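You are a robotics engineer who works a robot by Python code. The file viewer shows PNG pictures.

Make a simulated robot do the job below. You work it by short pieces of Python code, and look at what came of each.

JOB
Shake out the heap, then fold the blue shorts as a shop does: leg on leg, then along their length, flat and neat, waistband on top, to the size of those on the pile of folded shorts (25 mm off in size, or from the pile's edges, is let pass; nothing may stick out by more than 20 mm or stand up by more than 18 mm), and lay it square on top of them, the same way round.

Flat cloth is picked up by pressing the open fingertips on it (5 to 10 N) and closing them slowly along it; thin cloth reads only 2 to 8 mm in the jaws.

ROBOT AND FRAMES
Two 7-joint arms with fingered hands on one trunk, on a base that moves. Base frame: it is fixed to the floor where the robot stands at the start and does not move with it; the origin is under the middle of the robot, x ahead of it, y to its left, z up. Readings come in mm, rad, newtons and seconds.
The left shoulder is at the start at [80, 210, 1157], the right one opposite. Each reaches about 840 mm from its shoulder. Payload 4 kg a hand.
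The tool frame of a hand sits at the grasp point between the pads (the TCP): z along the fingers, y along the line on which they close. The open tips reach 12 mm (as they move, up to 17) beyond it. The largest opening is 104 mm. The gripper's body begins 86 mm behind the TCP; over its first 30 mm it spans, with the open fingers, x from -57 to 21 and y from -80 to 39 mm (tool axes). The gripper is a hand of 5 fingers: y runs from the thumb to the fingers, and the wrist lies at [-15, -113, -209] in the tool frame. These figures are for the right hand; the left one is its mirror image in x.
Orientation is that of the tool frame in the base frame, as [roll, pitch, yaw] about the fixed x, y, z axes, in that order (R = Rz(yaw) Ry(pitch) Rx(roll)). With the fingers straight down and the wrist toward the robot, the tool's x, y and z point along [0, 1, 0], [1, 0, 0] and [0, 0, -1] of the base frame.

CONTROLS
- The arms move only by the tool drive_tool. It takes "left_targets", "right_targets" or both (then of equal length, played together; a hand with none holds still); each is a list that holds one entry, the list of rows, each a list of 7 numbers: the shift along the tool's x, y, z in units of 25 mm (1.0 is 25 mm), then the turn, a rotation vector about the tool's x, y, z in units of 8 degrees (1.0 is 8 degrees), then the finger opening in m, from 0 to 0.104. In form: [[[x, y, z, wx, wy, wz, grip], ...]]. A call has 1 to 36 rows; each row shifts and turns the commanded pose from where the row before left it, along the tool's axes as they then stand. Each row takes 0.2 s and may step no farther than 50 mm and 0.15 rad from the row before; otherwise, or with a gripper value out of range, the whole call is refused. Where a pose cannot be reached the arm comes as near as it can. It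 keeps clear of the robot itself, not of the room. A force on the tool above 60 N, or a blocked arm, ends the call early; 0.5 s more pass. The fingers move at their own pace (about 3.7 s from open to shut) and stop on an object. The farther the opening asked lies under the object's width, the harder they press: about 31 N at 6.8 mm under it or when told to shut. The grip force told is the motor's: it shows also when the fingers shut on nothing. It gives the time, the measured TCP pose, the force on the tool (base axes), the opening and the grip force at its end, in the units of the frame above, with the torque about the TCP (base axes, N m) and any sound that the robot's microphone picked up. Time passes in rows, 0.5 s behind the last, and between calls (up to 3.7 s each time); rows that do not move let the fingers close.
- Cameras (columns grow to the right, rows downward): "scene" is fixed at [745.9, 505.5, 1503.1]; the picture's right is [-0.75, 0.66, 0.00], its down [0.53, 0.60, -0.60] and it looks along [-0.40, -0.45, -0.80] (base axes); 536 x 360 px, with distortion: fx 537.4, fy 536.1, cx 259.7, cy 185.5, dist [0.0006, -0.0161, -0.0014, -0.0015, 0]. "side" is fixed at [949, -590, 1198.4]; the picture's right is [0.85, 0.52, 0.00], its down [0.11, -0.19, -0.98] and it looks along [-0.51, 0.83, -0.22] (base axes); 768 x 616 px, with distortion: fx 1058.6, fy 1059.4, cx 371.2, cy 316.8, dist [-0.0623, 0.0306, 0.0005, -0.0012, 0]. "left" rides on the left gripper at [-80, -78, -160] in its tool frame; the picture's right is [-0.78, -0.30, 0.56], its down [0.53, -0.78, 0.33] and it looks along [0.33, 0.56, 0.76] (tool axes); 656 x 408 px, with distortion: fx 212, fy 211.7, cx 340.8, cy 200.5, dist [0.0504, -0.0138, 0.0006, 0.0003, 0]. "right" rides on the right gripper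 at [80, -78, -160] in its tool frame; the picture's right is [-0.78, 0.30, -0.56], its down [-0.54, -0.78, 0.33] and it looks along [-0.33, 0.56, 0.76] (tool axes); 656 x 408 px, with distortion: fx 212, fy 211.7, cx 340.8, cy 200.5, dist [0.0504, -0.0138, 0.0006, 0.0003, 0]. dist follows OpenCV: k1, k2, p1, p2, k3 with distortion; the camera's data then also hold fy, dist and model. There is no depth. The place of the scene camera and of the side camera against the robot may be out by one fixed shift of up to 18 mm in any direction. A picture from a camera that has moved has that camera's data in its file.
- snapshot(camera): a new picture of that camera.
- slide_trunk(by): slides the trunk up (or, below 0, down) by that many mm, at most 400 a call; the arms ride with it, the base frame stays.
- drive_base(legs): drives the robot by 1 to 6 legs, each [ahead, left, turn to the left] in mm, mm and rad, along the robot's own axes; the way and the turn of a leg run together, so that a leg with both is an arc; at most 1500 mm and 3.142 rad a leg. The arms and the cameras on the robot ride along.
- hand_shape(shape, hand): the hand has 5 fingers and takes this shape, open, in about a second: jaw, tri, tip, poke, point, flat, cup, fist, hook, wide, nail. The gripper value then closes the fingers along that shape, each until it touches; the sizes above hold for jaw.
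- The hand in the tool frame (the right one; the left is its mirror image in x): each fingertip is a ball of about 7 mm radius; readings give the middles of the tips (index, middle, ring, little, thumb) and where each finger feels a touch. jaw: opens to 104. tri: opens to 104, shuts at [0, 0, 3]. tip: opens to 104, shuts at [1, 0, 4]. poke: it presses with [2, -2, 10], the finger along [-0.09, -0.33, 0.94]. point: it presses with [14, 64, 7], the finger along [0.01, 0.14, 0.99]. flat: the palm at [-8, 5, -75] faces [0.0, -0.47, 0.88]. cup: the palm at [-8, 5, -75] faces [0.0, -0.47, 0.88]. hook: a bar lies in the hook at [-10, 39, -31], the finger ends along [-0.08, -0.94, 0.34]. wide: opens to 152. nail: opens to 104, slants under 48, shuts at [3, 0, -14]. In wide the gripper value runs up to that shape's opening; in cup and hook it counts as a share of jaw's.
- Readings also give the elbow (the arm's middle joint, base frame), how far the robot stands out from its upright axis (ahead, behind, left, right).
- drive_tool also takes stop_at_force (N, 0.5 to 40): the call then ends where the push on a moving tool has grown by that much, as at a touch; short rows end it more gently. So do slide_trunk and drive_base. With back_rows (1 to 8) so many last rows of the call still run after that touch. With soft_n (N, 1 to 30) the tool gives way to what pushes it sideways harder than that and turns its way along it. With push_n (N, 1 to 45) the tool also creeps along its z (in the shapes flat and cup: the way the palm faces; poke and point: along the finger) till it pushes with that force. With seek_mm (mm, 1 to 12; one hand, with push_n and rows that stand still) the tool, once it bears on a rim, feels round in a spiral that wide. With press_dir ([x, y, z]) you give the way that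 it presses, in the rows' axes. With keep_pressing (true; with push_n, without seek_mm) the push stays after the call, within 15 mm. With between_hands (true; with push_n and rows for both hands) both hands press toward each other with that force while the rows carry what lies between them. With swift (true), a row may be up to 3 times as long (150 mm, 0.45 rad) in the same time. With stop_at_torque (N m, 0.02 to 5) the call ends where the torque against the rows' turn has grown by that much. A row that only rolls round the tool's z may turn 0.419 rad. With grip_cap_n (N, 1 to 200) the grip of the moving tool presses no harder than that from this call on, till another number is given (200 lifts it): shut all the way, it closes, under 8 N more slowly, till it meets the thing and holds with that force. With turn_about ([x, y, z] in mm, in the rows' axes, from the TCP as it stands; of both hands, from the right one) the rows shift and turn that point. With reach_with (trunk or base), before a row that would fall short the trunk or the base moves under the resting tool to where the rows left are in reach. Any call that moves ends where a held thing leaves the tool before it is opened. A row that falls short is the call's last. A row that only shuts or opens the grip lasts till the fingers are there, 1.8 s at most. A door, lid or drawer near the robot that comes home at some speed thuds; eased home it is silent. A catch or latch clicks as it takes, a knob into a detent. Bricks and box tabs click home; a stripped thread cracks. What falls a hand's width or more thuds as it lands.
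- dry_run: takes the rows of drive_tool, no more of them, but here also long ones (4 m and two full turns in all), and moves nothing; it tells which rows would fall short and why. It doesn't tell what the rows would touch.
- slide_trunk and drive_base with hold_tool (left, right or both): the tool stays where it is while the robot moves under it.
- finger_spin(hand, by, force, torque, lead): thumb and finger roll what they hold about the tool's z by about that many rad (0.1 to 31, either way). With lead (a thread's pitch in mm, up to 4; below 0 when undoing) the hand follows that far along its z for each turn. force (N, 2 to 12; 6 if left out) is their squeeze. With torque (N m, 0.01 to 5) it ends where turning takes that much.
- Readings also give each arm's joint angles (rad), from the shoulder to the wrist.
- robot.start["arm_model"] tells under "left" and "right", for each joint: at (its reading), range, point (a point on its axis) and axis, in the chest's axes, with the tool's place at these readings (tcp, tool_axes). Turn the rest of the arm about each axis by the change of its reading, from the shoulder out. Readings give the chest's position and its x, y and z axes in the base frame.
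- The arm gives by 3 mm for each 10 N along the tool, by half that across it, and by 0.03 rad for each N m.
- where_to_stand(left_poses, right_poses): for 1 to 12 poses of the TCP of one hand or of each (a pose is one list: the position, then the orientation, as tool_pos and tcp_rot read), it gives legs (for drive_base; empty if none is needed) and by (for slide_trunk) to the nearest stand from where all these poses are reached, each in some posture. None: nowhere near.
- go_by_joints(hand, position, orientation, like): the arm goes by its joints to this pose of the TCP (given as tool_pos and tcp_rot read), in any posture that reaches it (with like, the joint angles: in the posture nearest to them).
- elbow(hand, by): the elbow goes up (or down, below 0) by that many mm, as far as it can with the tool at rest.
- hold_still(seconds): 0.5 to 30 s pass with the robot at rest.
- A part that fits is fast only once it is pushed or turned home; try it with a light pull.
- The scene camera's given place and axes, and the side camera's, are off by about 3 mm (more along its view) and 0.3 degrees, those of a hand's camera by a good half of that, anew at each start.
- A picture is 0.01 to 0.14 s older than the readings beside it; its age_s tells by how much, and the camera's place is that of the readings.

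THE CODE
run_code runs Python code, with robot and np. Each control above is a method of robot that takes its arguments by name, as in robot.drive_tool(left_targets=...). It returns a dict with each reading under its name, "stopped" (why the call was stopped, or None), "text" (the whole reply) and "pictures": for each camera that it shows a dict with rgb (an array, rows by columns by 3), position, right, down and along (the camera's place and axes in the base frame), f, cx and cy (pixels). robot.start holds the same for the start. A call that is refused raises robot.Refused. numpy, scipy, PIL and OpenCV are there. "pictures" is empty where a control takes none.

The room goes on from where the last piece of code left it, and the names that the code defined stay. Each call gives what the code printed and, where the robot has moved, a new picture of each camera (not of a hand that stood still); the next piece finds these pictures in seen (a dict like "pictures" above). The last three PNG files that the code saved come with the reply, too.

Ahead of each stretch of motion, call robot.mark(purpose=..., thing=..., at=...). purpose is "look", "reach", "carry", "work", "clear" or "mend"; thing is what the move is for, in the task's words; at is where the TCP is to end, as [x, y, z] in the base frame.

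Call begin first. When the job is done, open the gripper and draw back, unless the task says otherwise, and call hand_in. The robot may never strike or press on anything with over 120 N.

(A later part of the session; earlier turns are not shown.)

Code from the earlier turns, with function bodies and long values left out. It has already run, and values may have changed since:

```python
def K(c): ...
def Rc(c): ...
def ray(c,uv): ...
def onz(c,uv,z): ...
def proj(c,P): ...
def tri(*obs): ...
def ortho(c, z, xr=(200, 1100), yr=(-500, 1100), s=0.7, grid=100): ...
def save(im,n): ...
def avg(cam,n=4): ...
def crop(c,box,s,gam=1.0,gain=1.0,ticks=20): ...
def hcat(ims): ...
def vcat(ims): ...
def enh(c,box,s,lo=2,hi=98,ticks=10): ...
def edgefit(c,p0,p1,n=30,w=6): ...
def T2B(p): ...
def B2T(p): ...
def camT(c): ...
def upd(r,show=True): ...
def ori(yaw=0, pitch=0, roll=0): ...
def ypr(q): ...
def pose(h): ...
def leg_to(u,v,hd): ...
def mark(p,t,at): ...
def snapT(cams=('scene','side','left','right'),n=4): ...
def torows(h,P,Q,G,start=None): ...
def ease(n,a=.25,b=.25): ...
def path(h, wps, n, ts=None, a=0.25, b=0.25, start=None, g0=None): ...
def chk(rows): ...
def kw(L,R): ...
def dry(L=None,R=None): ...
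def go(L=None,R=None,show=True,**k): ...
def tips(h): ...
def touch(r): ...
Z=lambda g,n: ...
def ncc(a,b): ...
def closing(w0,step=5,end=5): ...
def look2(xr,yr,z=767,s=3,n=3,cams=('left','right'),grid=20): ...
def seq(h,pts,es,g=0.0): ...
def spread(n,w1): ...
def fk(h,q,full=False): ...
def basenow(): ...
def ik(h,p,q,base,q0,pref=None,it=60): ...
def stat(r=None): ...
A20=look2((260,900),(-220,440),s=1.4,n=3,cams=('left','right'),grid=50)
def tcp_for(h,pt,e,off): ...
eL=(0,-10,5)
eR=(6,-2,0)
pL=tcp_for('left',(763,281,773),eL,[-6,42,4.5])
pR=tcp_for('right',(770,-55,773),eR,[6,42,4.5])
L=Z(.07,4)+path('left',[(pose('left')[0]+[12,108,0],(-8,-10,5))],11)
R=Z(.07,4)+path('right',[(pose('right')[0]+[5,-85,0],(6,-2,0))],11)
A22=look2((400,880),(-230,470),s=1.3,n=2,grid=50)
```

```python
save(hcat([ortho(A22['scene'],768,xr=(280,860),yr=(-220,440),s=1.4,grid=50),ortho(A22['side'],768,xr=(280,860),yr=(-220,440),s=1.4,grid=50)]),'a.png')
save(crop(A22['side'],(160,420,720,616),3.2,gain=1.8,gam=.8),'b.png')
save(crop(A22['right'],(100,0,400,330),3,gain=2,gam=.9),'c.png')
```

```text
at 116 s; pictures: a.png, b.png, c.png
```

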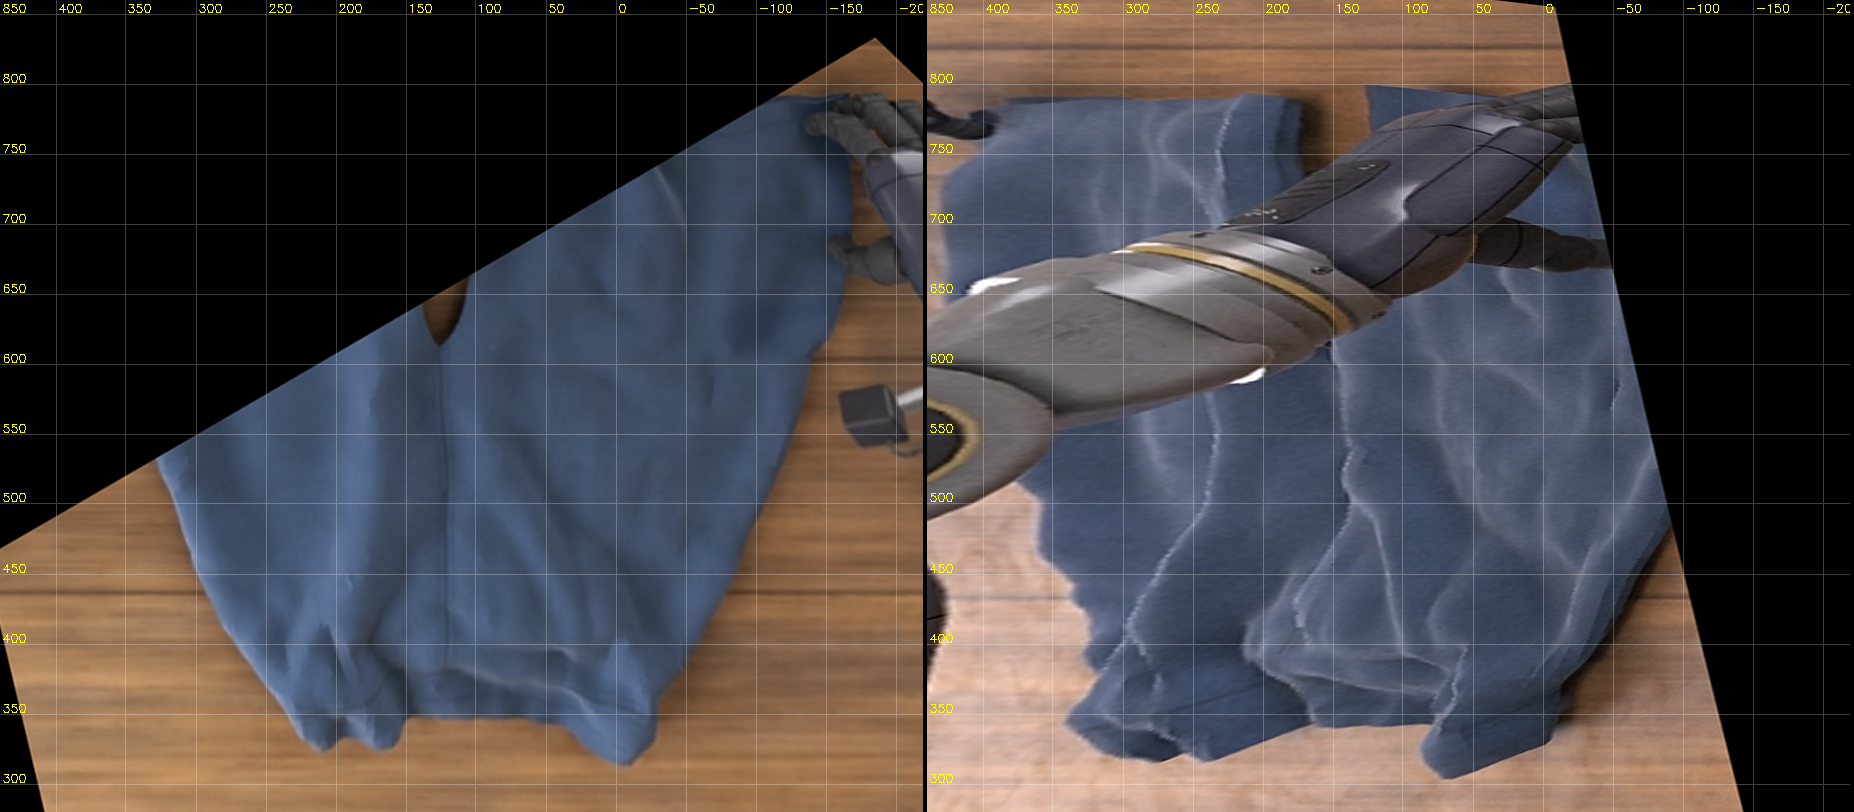

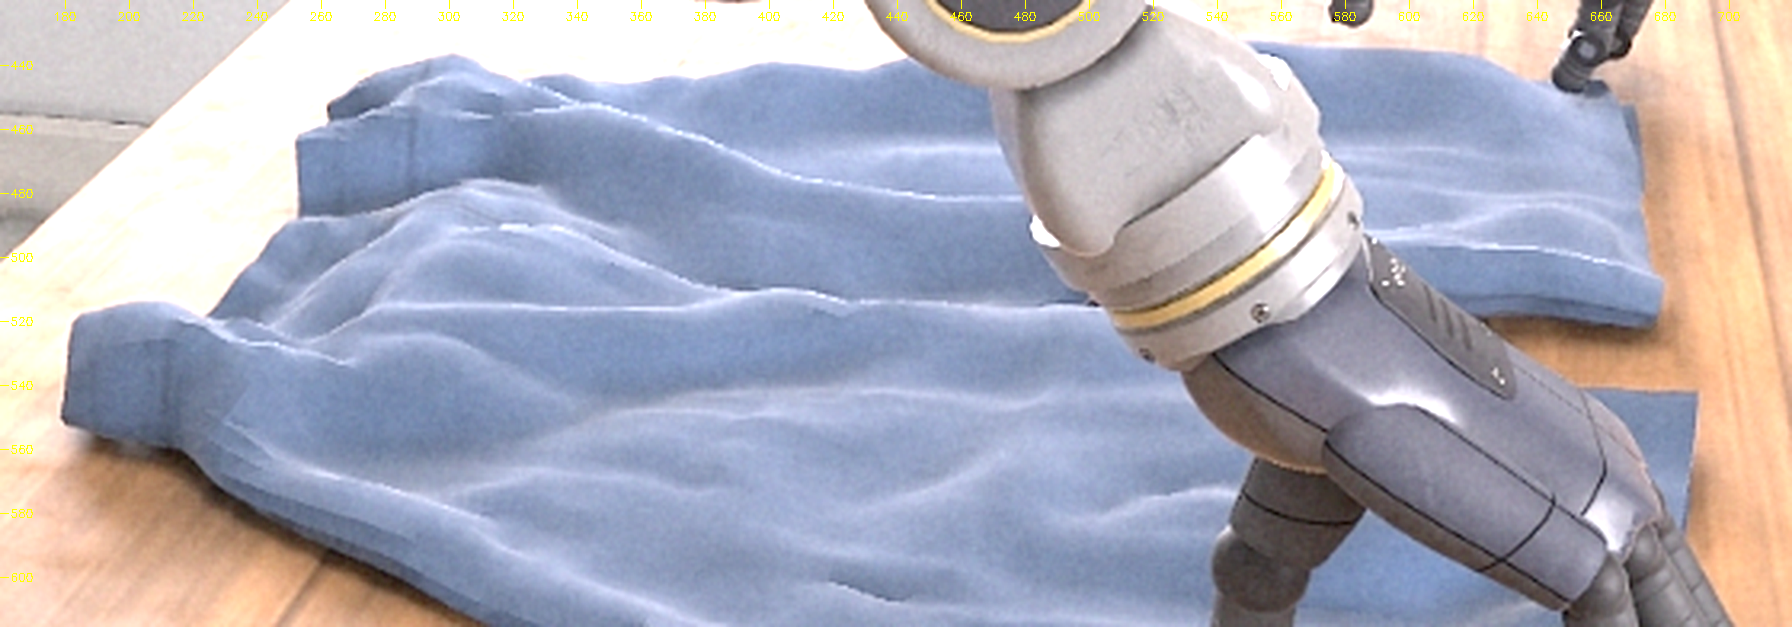

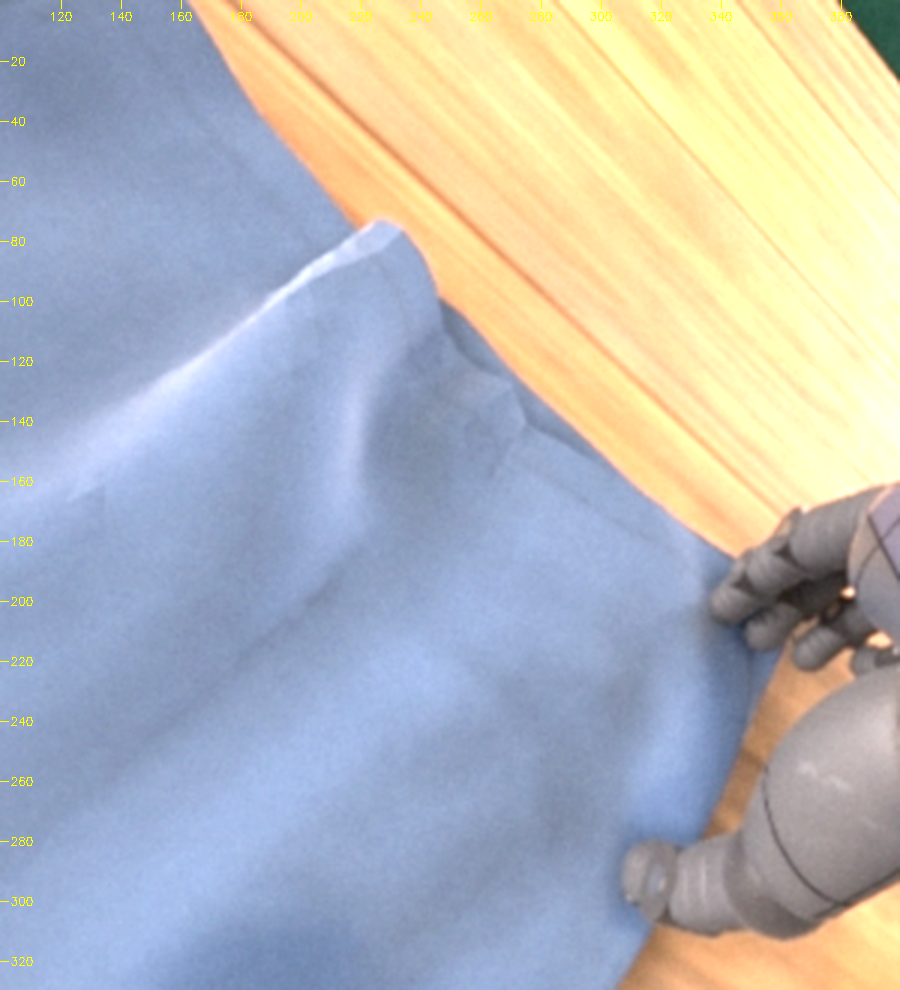

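```python
mark('reach','waistband ends of the blue shorts',[330,-60,900])
L=path('left',[((730,393,830),(-8,-8,4),70),((480,310,900),(-15,0,0),60)],12);R=path('right',[((730,-150,825),(6,0,0),70),((480,-75,900),(15,0,0),60)],12)
r=go(L,R)
r=upd(robot.drive_base(legs=[leg_to(-30,118,0)]))
A23=look2((260,860),(-220,440),s=1.4,n=3,grid=50)
```

```text
stopped: None clock 119.1
left T [479.4 312.3 899.4] ypr [-15.   -0.3   0.1] F [ 2.4 -0.1 -0.5] w 58.9 gf 0.1 elb [ 139.  523. 1025.]
right T [481.3 -73.6 899.3] ypr [14.3 -0.4  0. ] F [0.6 0.4 1.6] w 59.3 gf 0.0 elb [ 162. -312. 1028.]
base T [122. 111.] hd 0.3 chest z 1237.9
q [1.782, 0.752, -2.039, 2.265, 0.48, -1.194, 0.325] [1.682, 0.764, -2.054, 2.276, 0.4, -1.216, 0.469]
stopped: None clock 121.0
left T [326.3 317.4 899.4] ypr [-15.3  -0.3   0.1] F [ 1.2 -1.4  0.1] w 58.9 gf 0.0 elb [ -14.  529. 1025.]
right T [326.7 -68.8 899.3] ypr [14.1 -0.4  0. ] F [ 0.7 -0.4  1.6] w 59.3 gf 0.1 elb [   7. -305. 1028.]
base T [-33. 115.] hd 0.0 chest z 1237.9
q [1.782, 0.752, -2.037, 2.265, 0.48, -1.194, 0.325] [1.682, 0.764, -2.054, 2.274, 0.401, -1.218, 0.468]
at 121 s; pictures: scene, right, left, side, o.png
```

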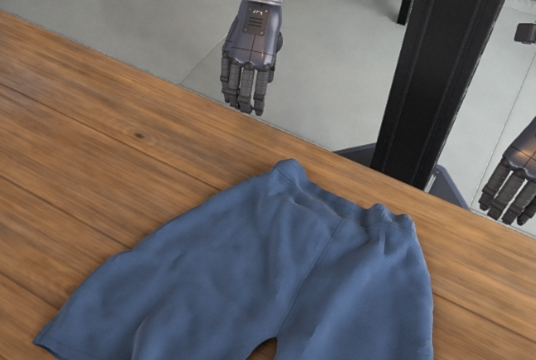

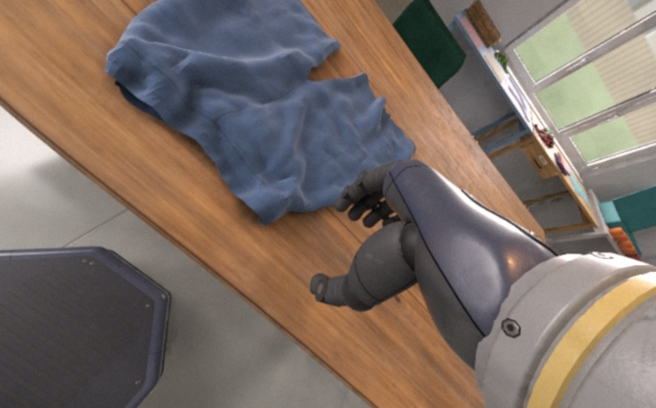

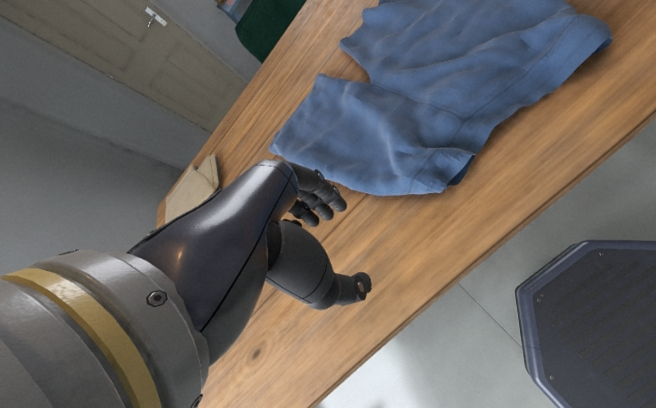

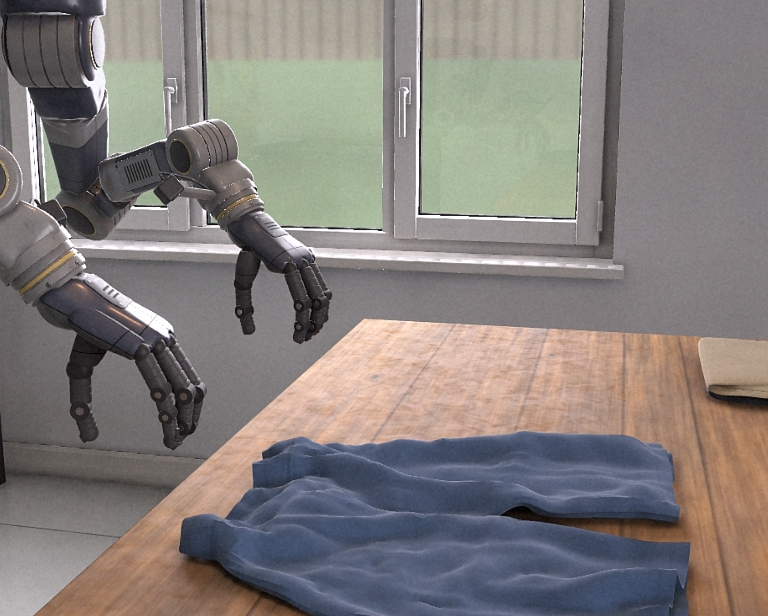

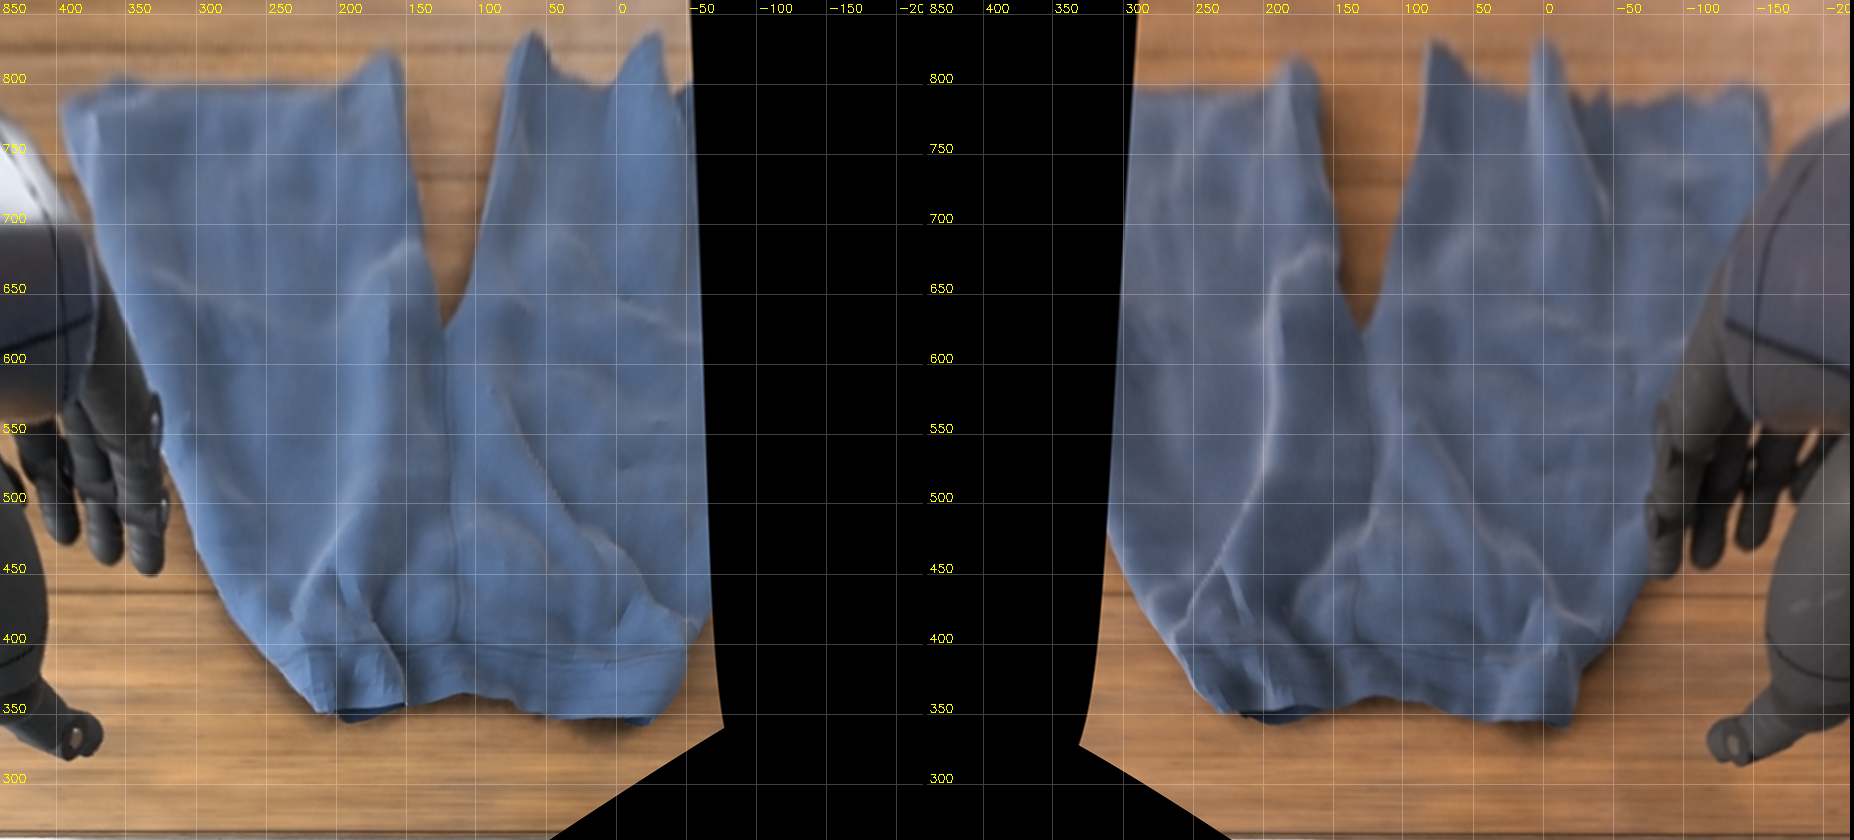

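```python
save(crop(A23['left'],(400,0,630,210),6,gain=1.5,gam=.8),'a.png')
save(crop(A23['right'],(95,0,320,235),5.5,gain=1.9,gam=.8),'b.png')
save(crop(A23['scene'],(250,145,440,275),8,gain=1.7,gam=.9),'c.png')
```

```text
at 121 s; pictures: a.png, b.png, c.png
```

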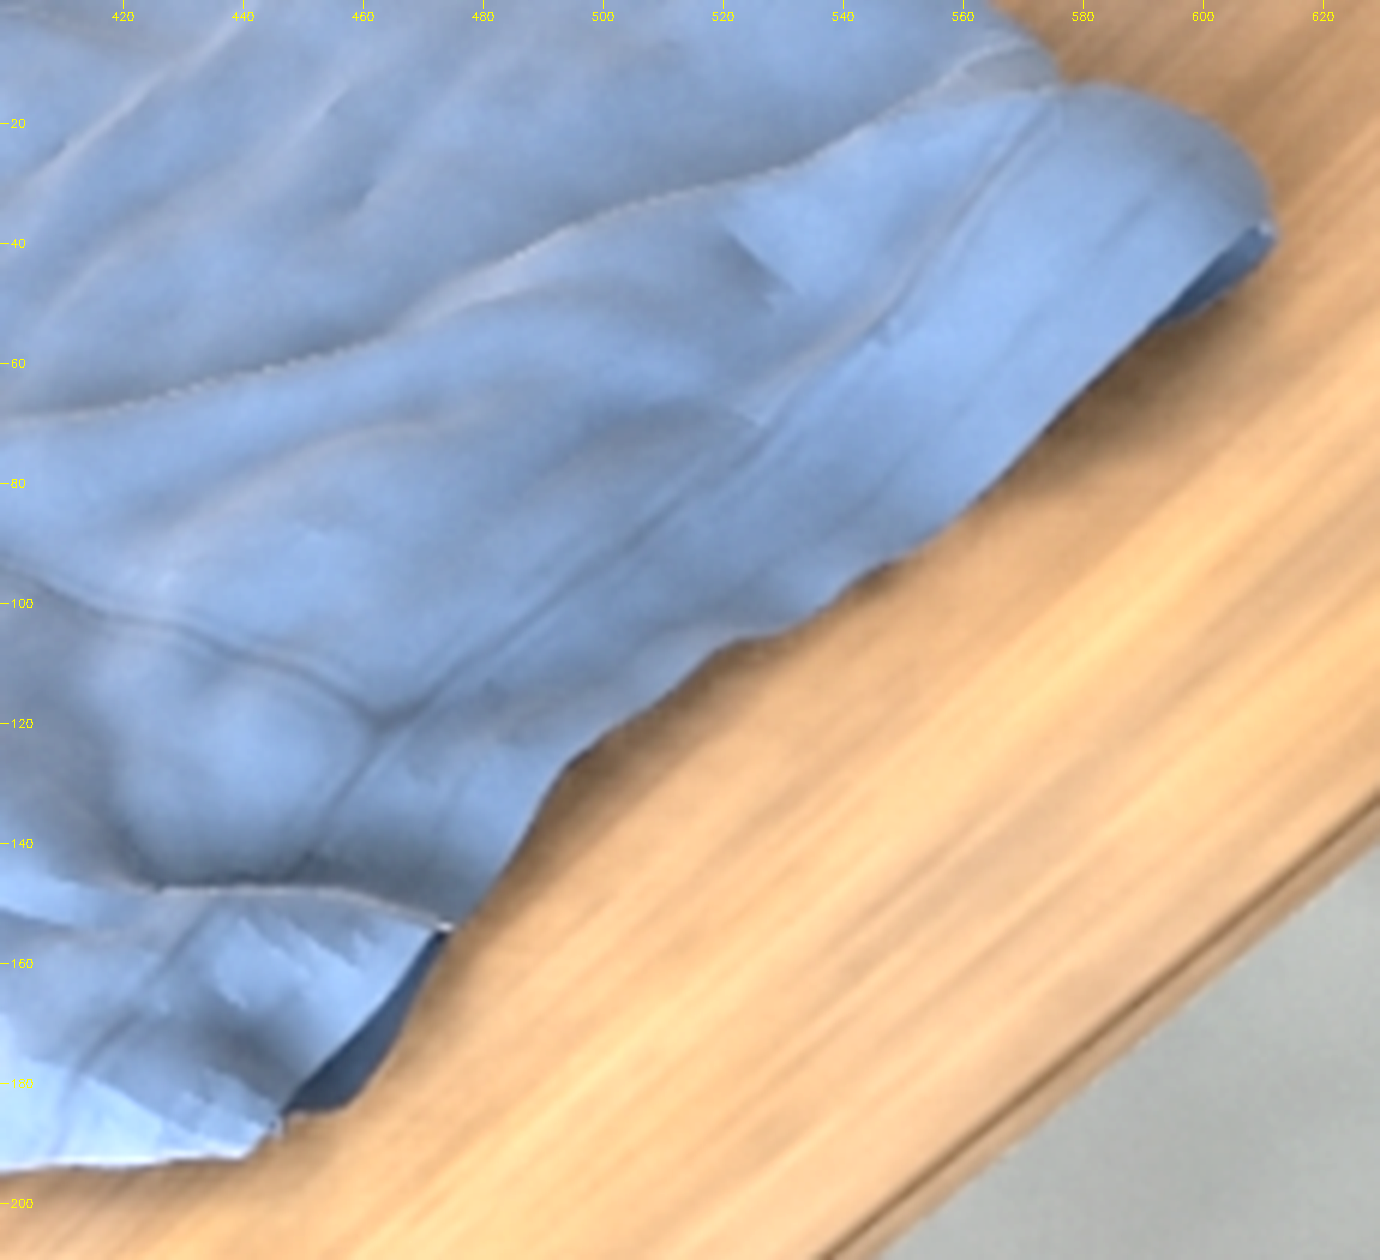

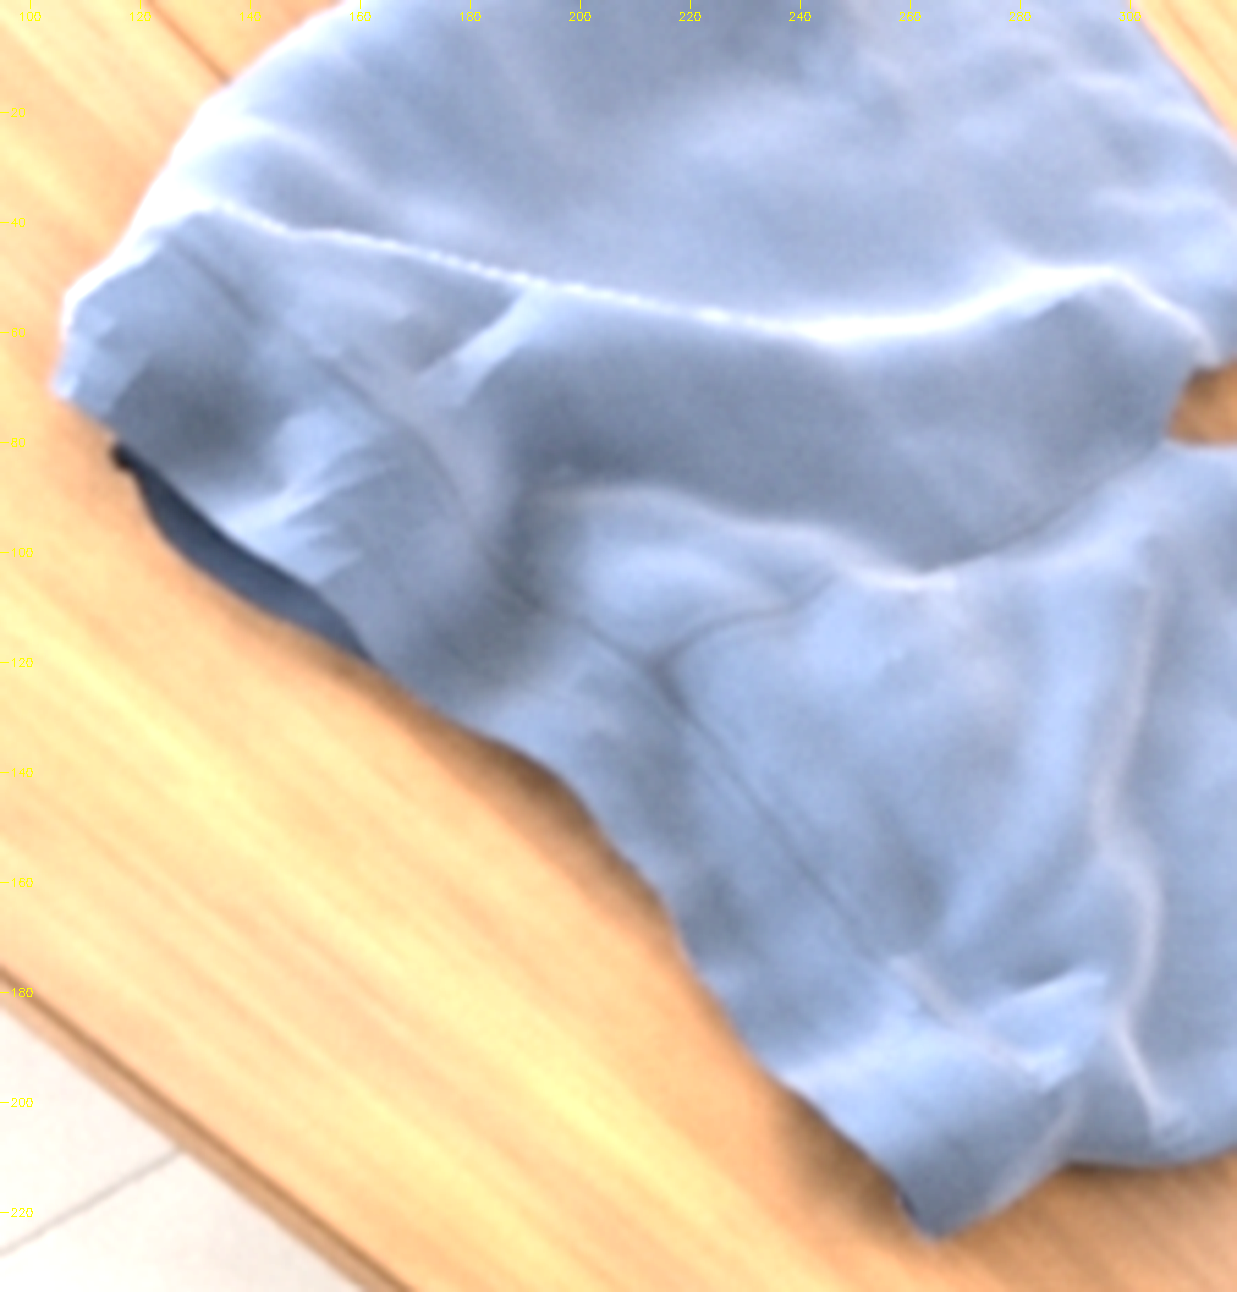

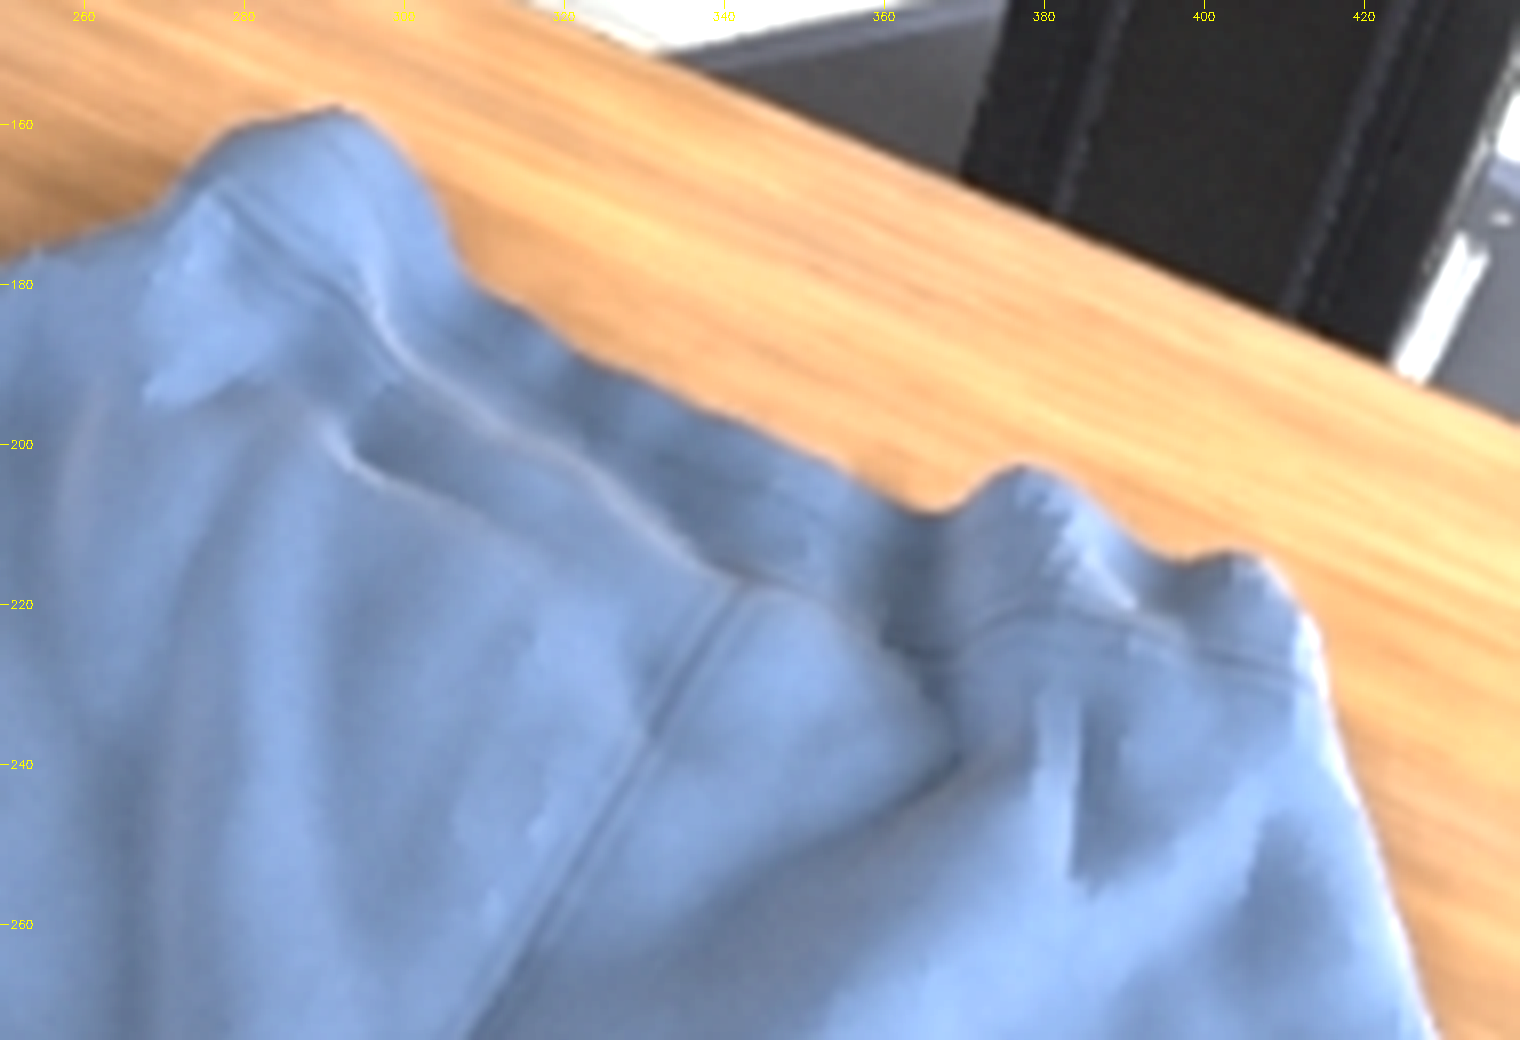

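```python
eL=(-60,-8,0);eR=(60,-8,0)
pL=tcp_for('left',(403,260,835),eL,[-6,33,4.5]);pR=tcp_for('right',(403,-44,835),eR,[6,33,4.5]);print(pL,pR)
L=path('left',[(pL,eL,52)],8);R=path('right',[(pR,eR,52)],8)
mark('reach','side seams of the blue shorts',pR)
r=go(L,R)
A24=look2((240,520),(-130,380),s=1.8,n=2,grid=20,z=772)
```

```text
[392.16986877 290.75833755 844.04891864] [392.16986877 -74.75833755 844.04891864]
stopped: None clock 123.1
left T [392.7 290.1 844. ] ypr [-60.2  -7.8  -0.2] F [-1.2 -1.3 -0.5] w 51.5 gf 0.2 elb [ 131.  563. 1072.]
right T [392.3 -74.2 844.5] ypr [60.3 -7.9  0.1] F [-0.1  0.4  1.8] w 51.9 gf 0.0 elb [ 131. -345. 1094.]
base T [-33. 115.] hd 0.0 chest z 1237.5
q [1.155, 0.976, -1.742, 1.724, 1.183, -1.054, -0.476] [1.18, 1.056, -1.796, 1.719, 1.262, -0.993, -0.503]
at 123 s; pictures: scene, right, left, side, o.png
```

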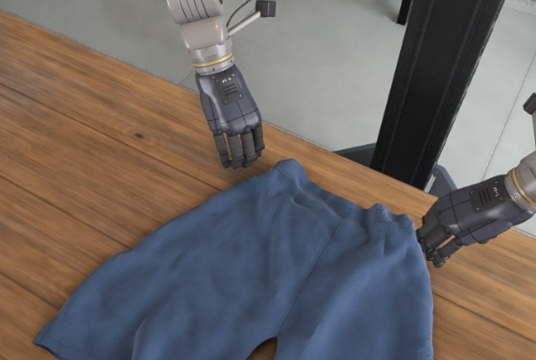

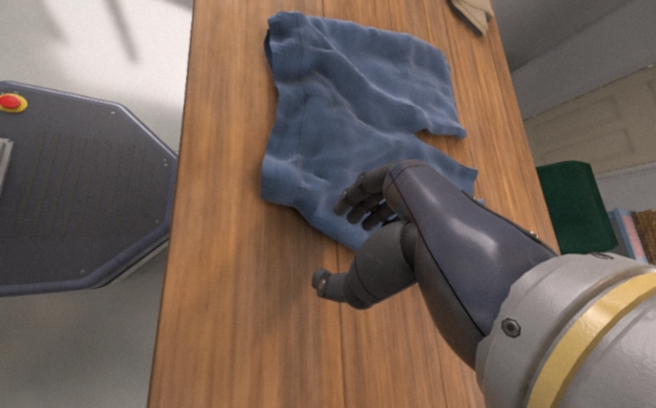

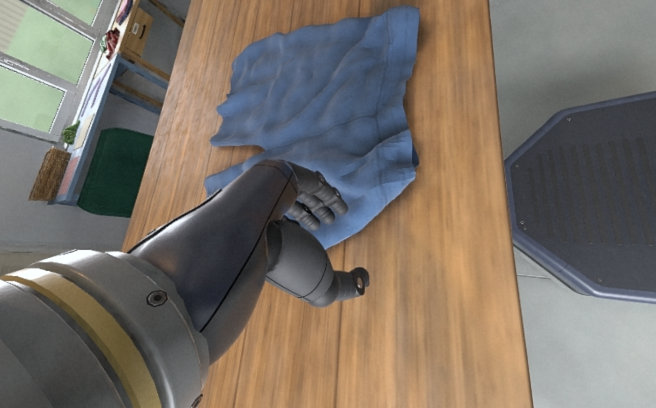

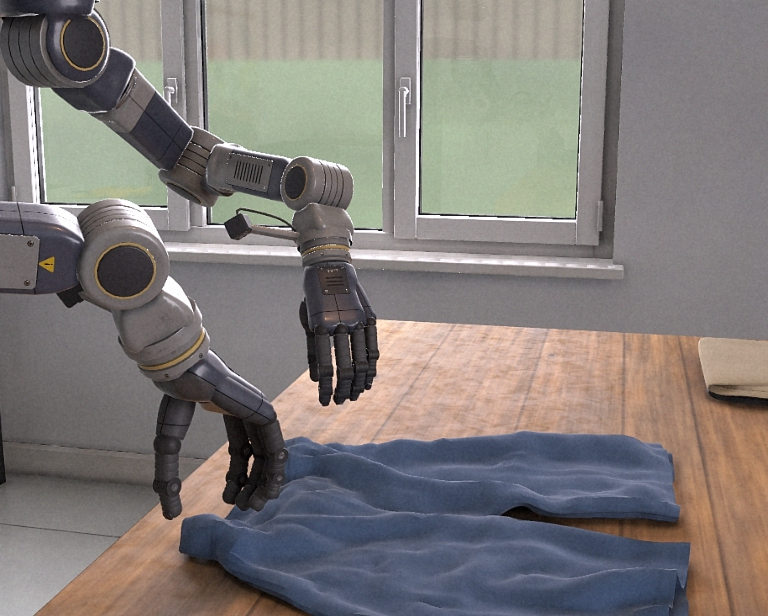

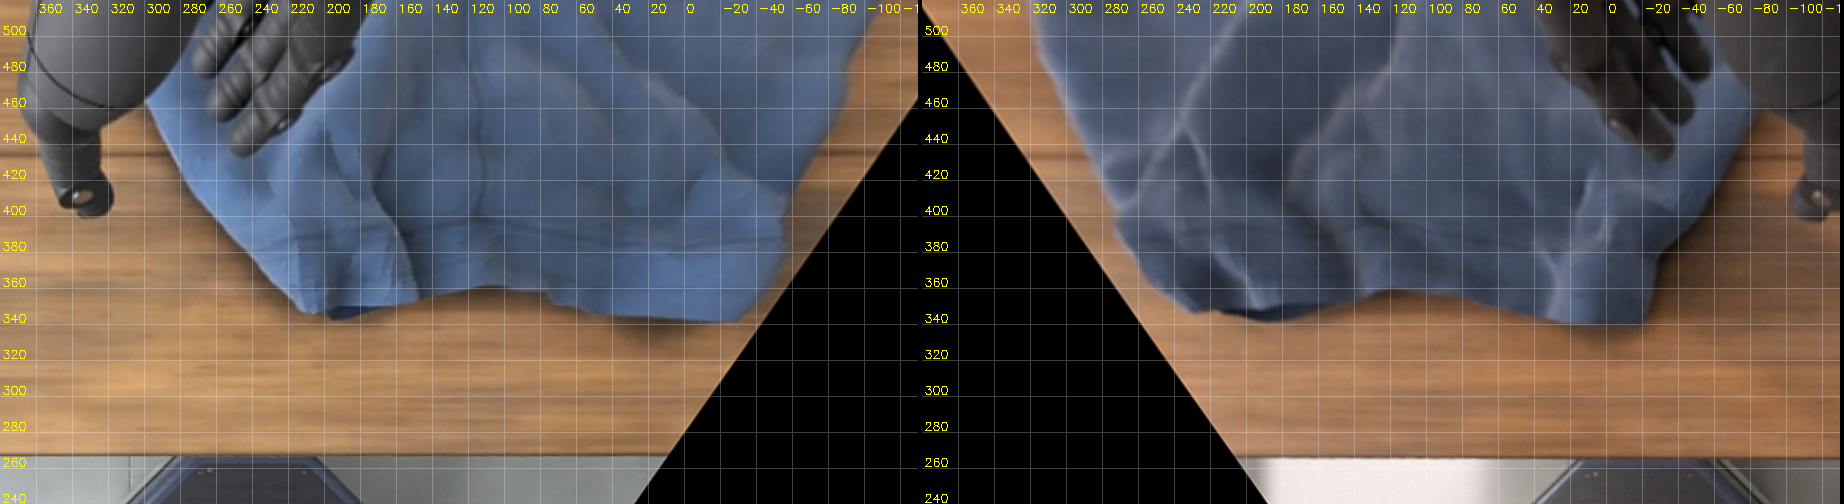

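```python
pL=tcp_for('left',(402,254,772),eL,[-6,33,4.5]);pR=tcp_for('right',(402,-39,772),eR,[6,33,4.5])
r=go(path('left',[(pL,eL,52)],6),path('right',[(pR,eR,52)],6))
mark('work','smooth the waist of the blue shorts',pR+[-12,-32,0])
L=Z(.052,4)+path('left',[(pose('left')[0]+[-10,62,0],(-72,-8,0))],8)
R=Z(.052,4)+path('right',[(pose('right')[0]+[-10,-32,0],(68,-8,0))],8)
r=go(L,R,push_n=6);print(tips('left').round(),tips('right').round())
A25=look2((240,520),(-130,380),s=1.8,n=2,grid=20,z=768)
```

```text
stopped: None clock 124.8
left T [390.9 285.1 780.9] ypr [-59.9  -7.9   0.2] F [ 0.5 -0.9 -0.7] w 51.5 gf 0.1 elb [ 125.  547. 1049.]
right T [391.1 -70.4 780.9] ypr [59.6 -8.   0.1] F [0.9 0.  3.5] w 51.9 gf 0.0 elb [ 128. -329. 1068.]
base T [-33. 115.] hd 0.0 chest z 1237.3
q [1.155, 0.876, -1.843, 1.593, 1.11, -0.923, -0.546] [1.169, 0.949, -1.892, 1.583, 1.194, -0.871, -0.565]
stopped: None clock 127.7
left T [380.9 346.8 776.2] ypr [-72.   -7.8   0.2] F [ 1.7 -3.4  5. ] w 51.9 gf 0.0 elb [ 105.  564. 1064.]
right T [ 380.6 -103.2  777. ] ypr [68.1 -8.3  0. ] F [2.7 0.6 2.2] w 51.5 gf 0.0 elb [ 115. -339. 1076.]
base T [-33. 115.] hd 0.0 chest z 1237.3
!! left_touch: [[-9.0, 34.6, 11.5], [7.1, 32.9, 11.9], -, -, -]
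!! right_touch: [-, [-6.9, 31.6, 12.2], -, -, -]
q [1.258, 0.937, -1.838, 1.501, 1.377, -1.0, -1.025] [1.229, 0.983, -1.901, 1.539, 1.358, -0.916, -0.869]
[[386. 315. 768.]
 [402. 319. 768.]
 [417. 323. 771.]
 [433. 325. 784.]
 [370. 379. 779.]] [[ 387.  -71.  768.]
 [ 402.  -77.  768.]
 [ 419.  -84.  772.]
 [ 433.  -85.  784.]
 [ 368. -135.  779.]]
at 128 s; pictures: scene, right, left, side, o.png
```

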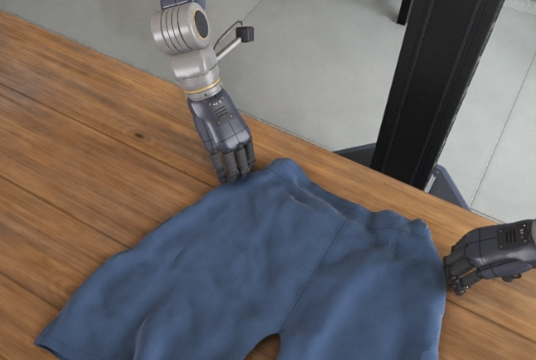

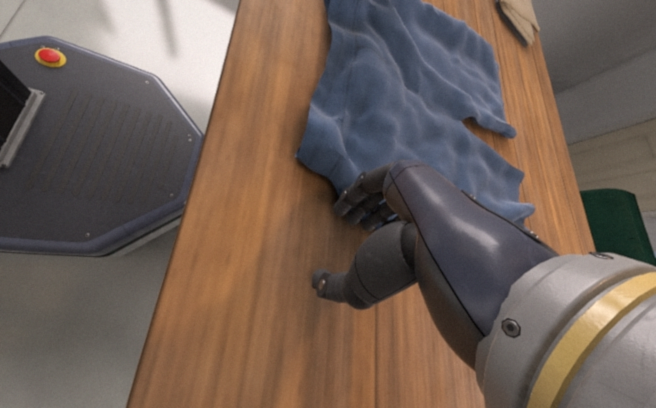

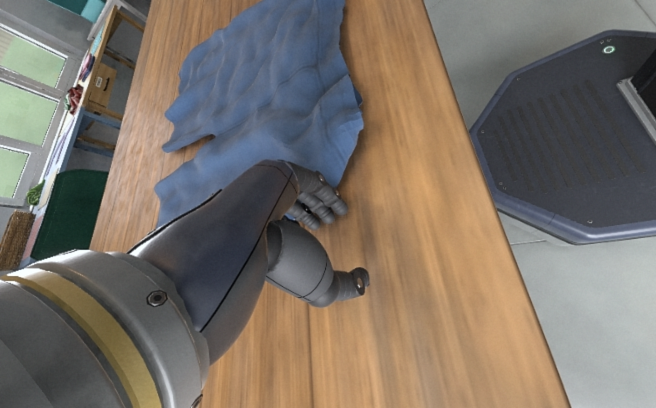

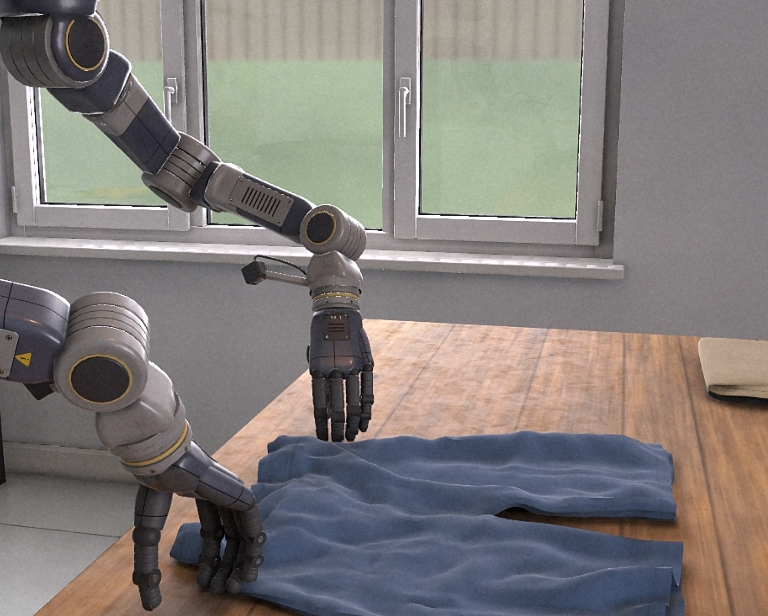

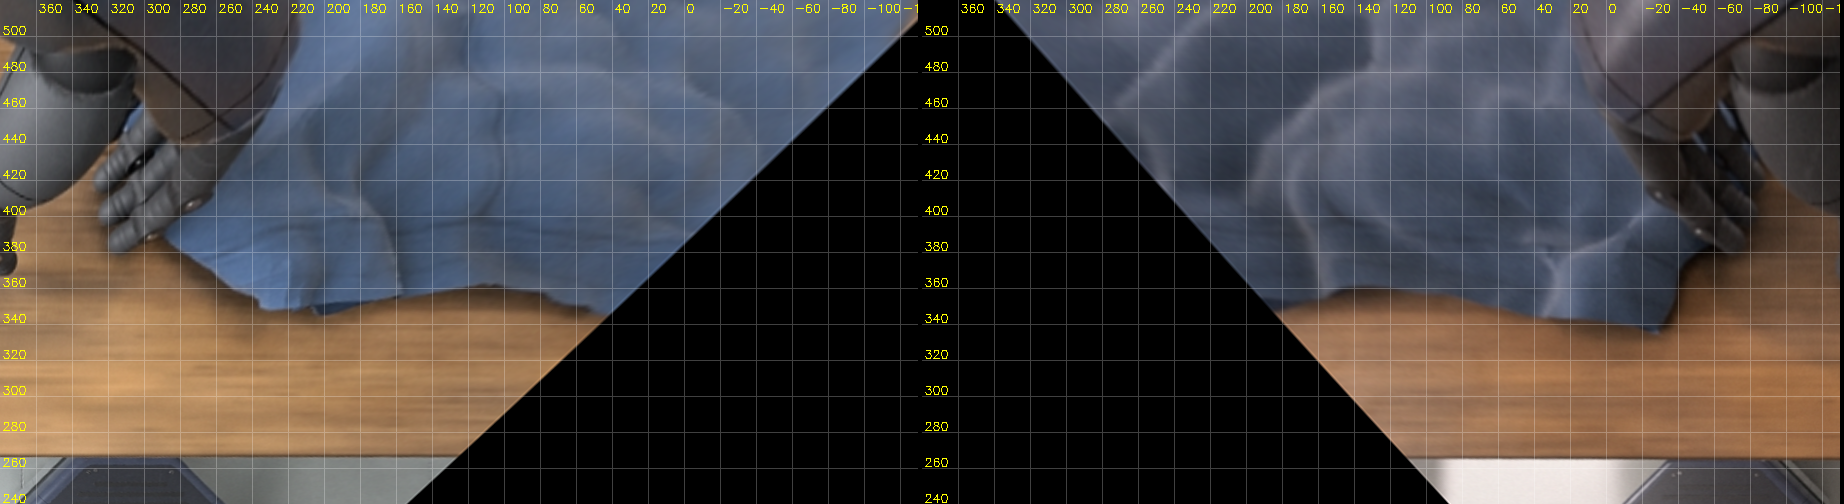

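```python
A25=snapT(n=5)
save(hcat([crop(A25['left'],(270,0,400,240),5,gain=1.5,gam=.9),crop(A25['right'],(280,0,410,240),5,gain=1.9,gam=.9)]),'a.png')
save(crop(A25['scene'],(225,145,465,305),6.5,gain=1.7,gam=.9),'c.png')
save(crop(A25['side'],(160,410,420,616),5,gain=1.8,gam=.8),'b.png')
```

```text
at 128 s; pictures: a.png, c.png, b.png
```

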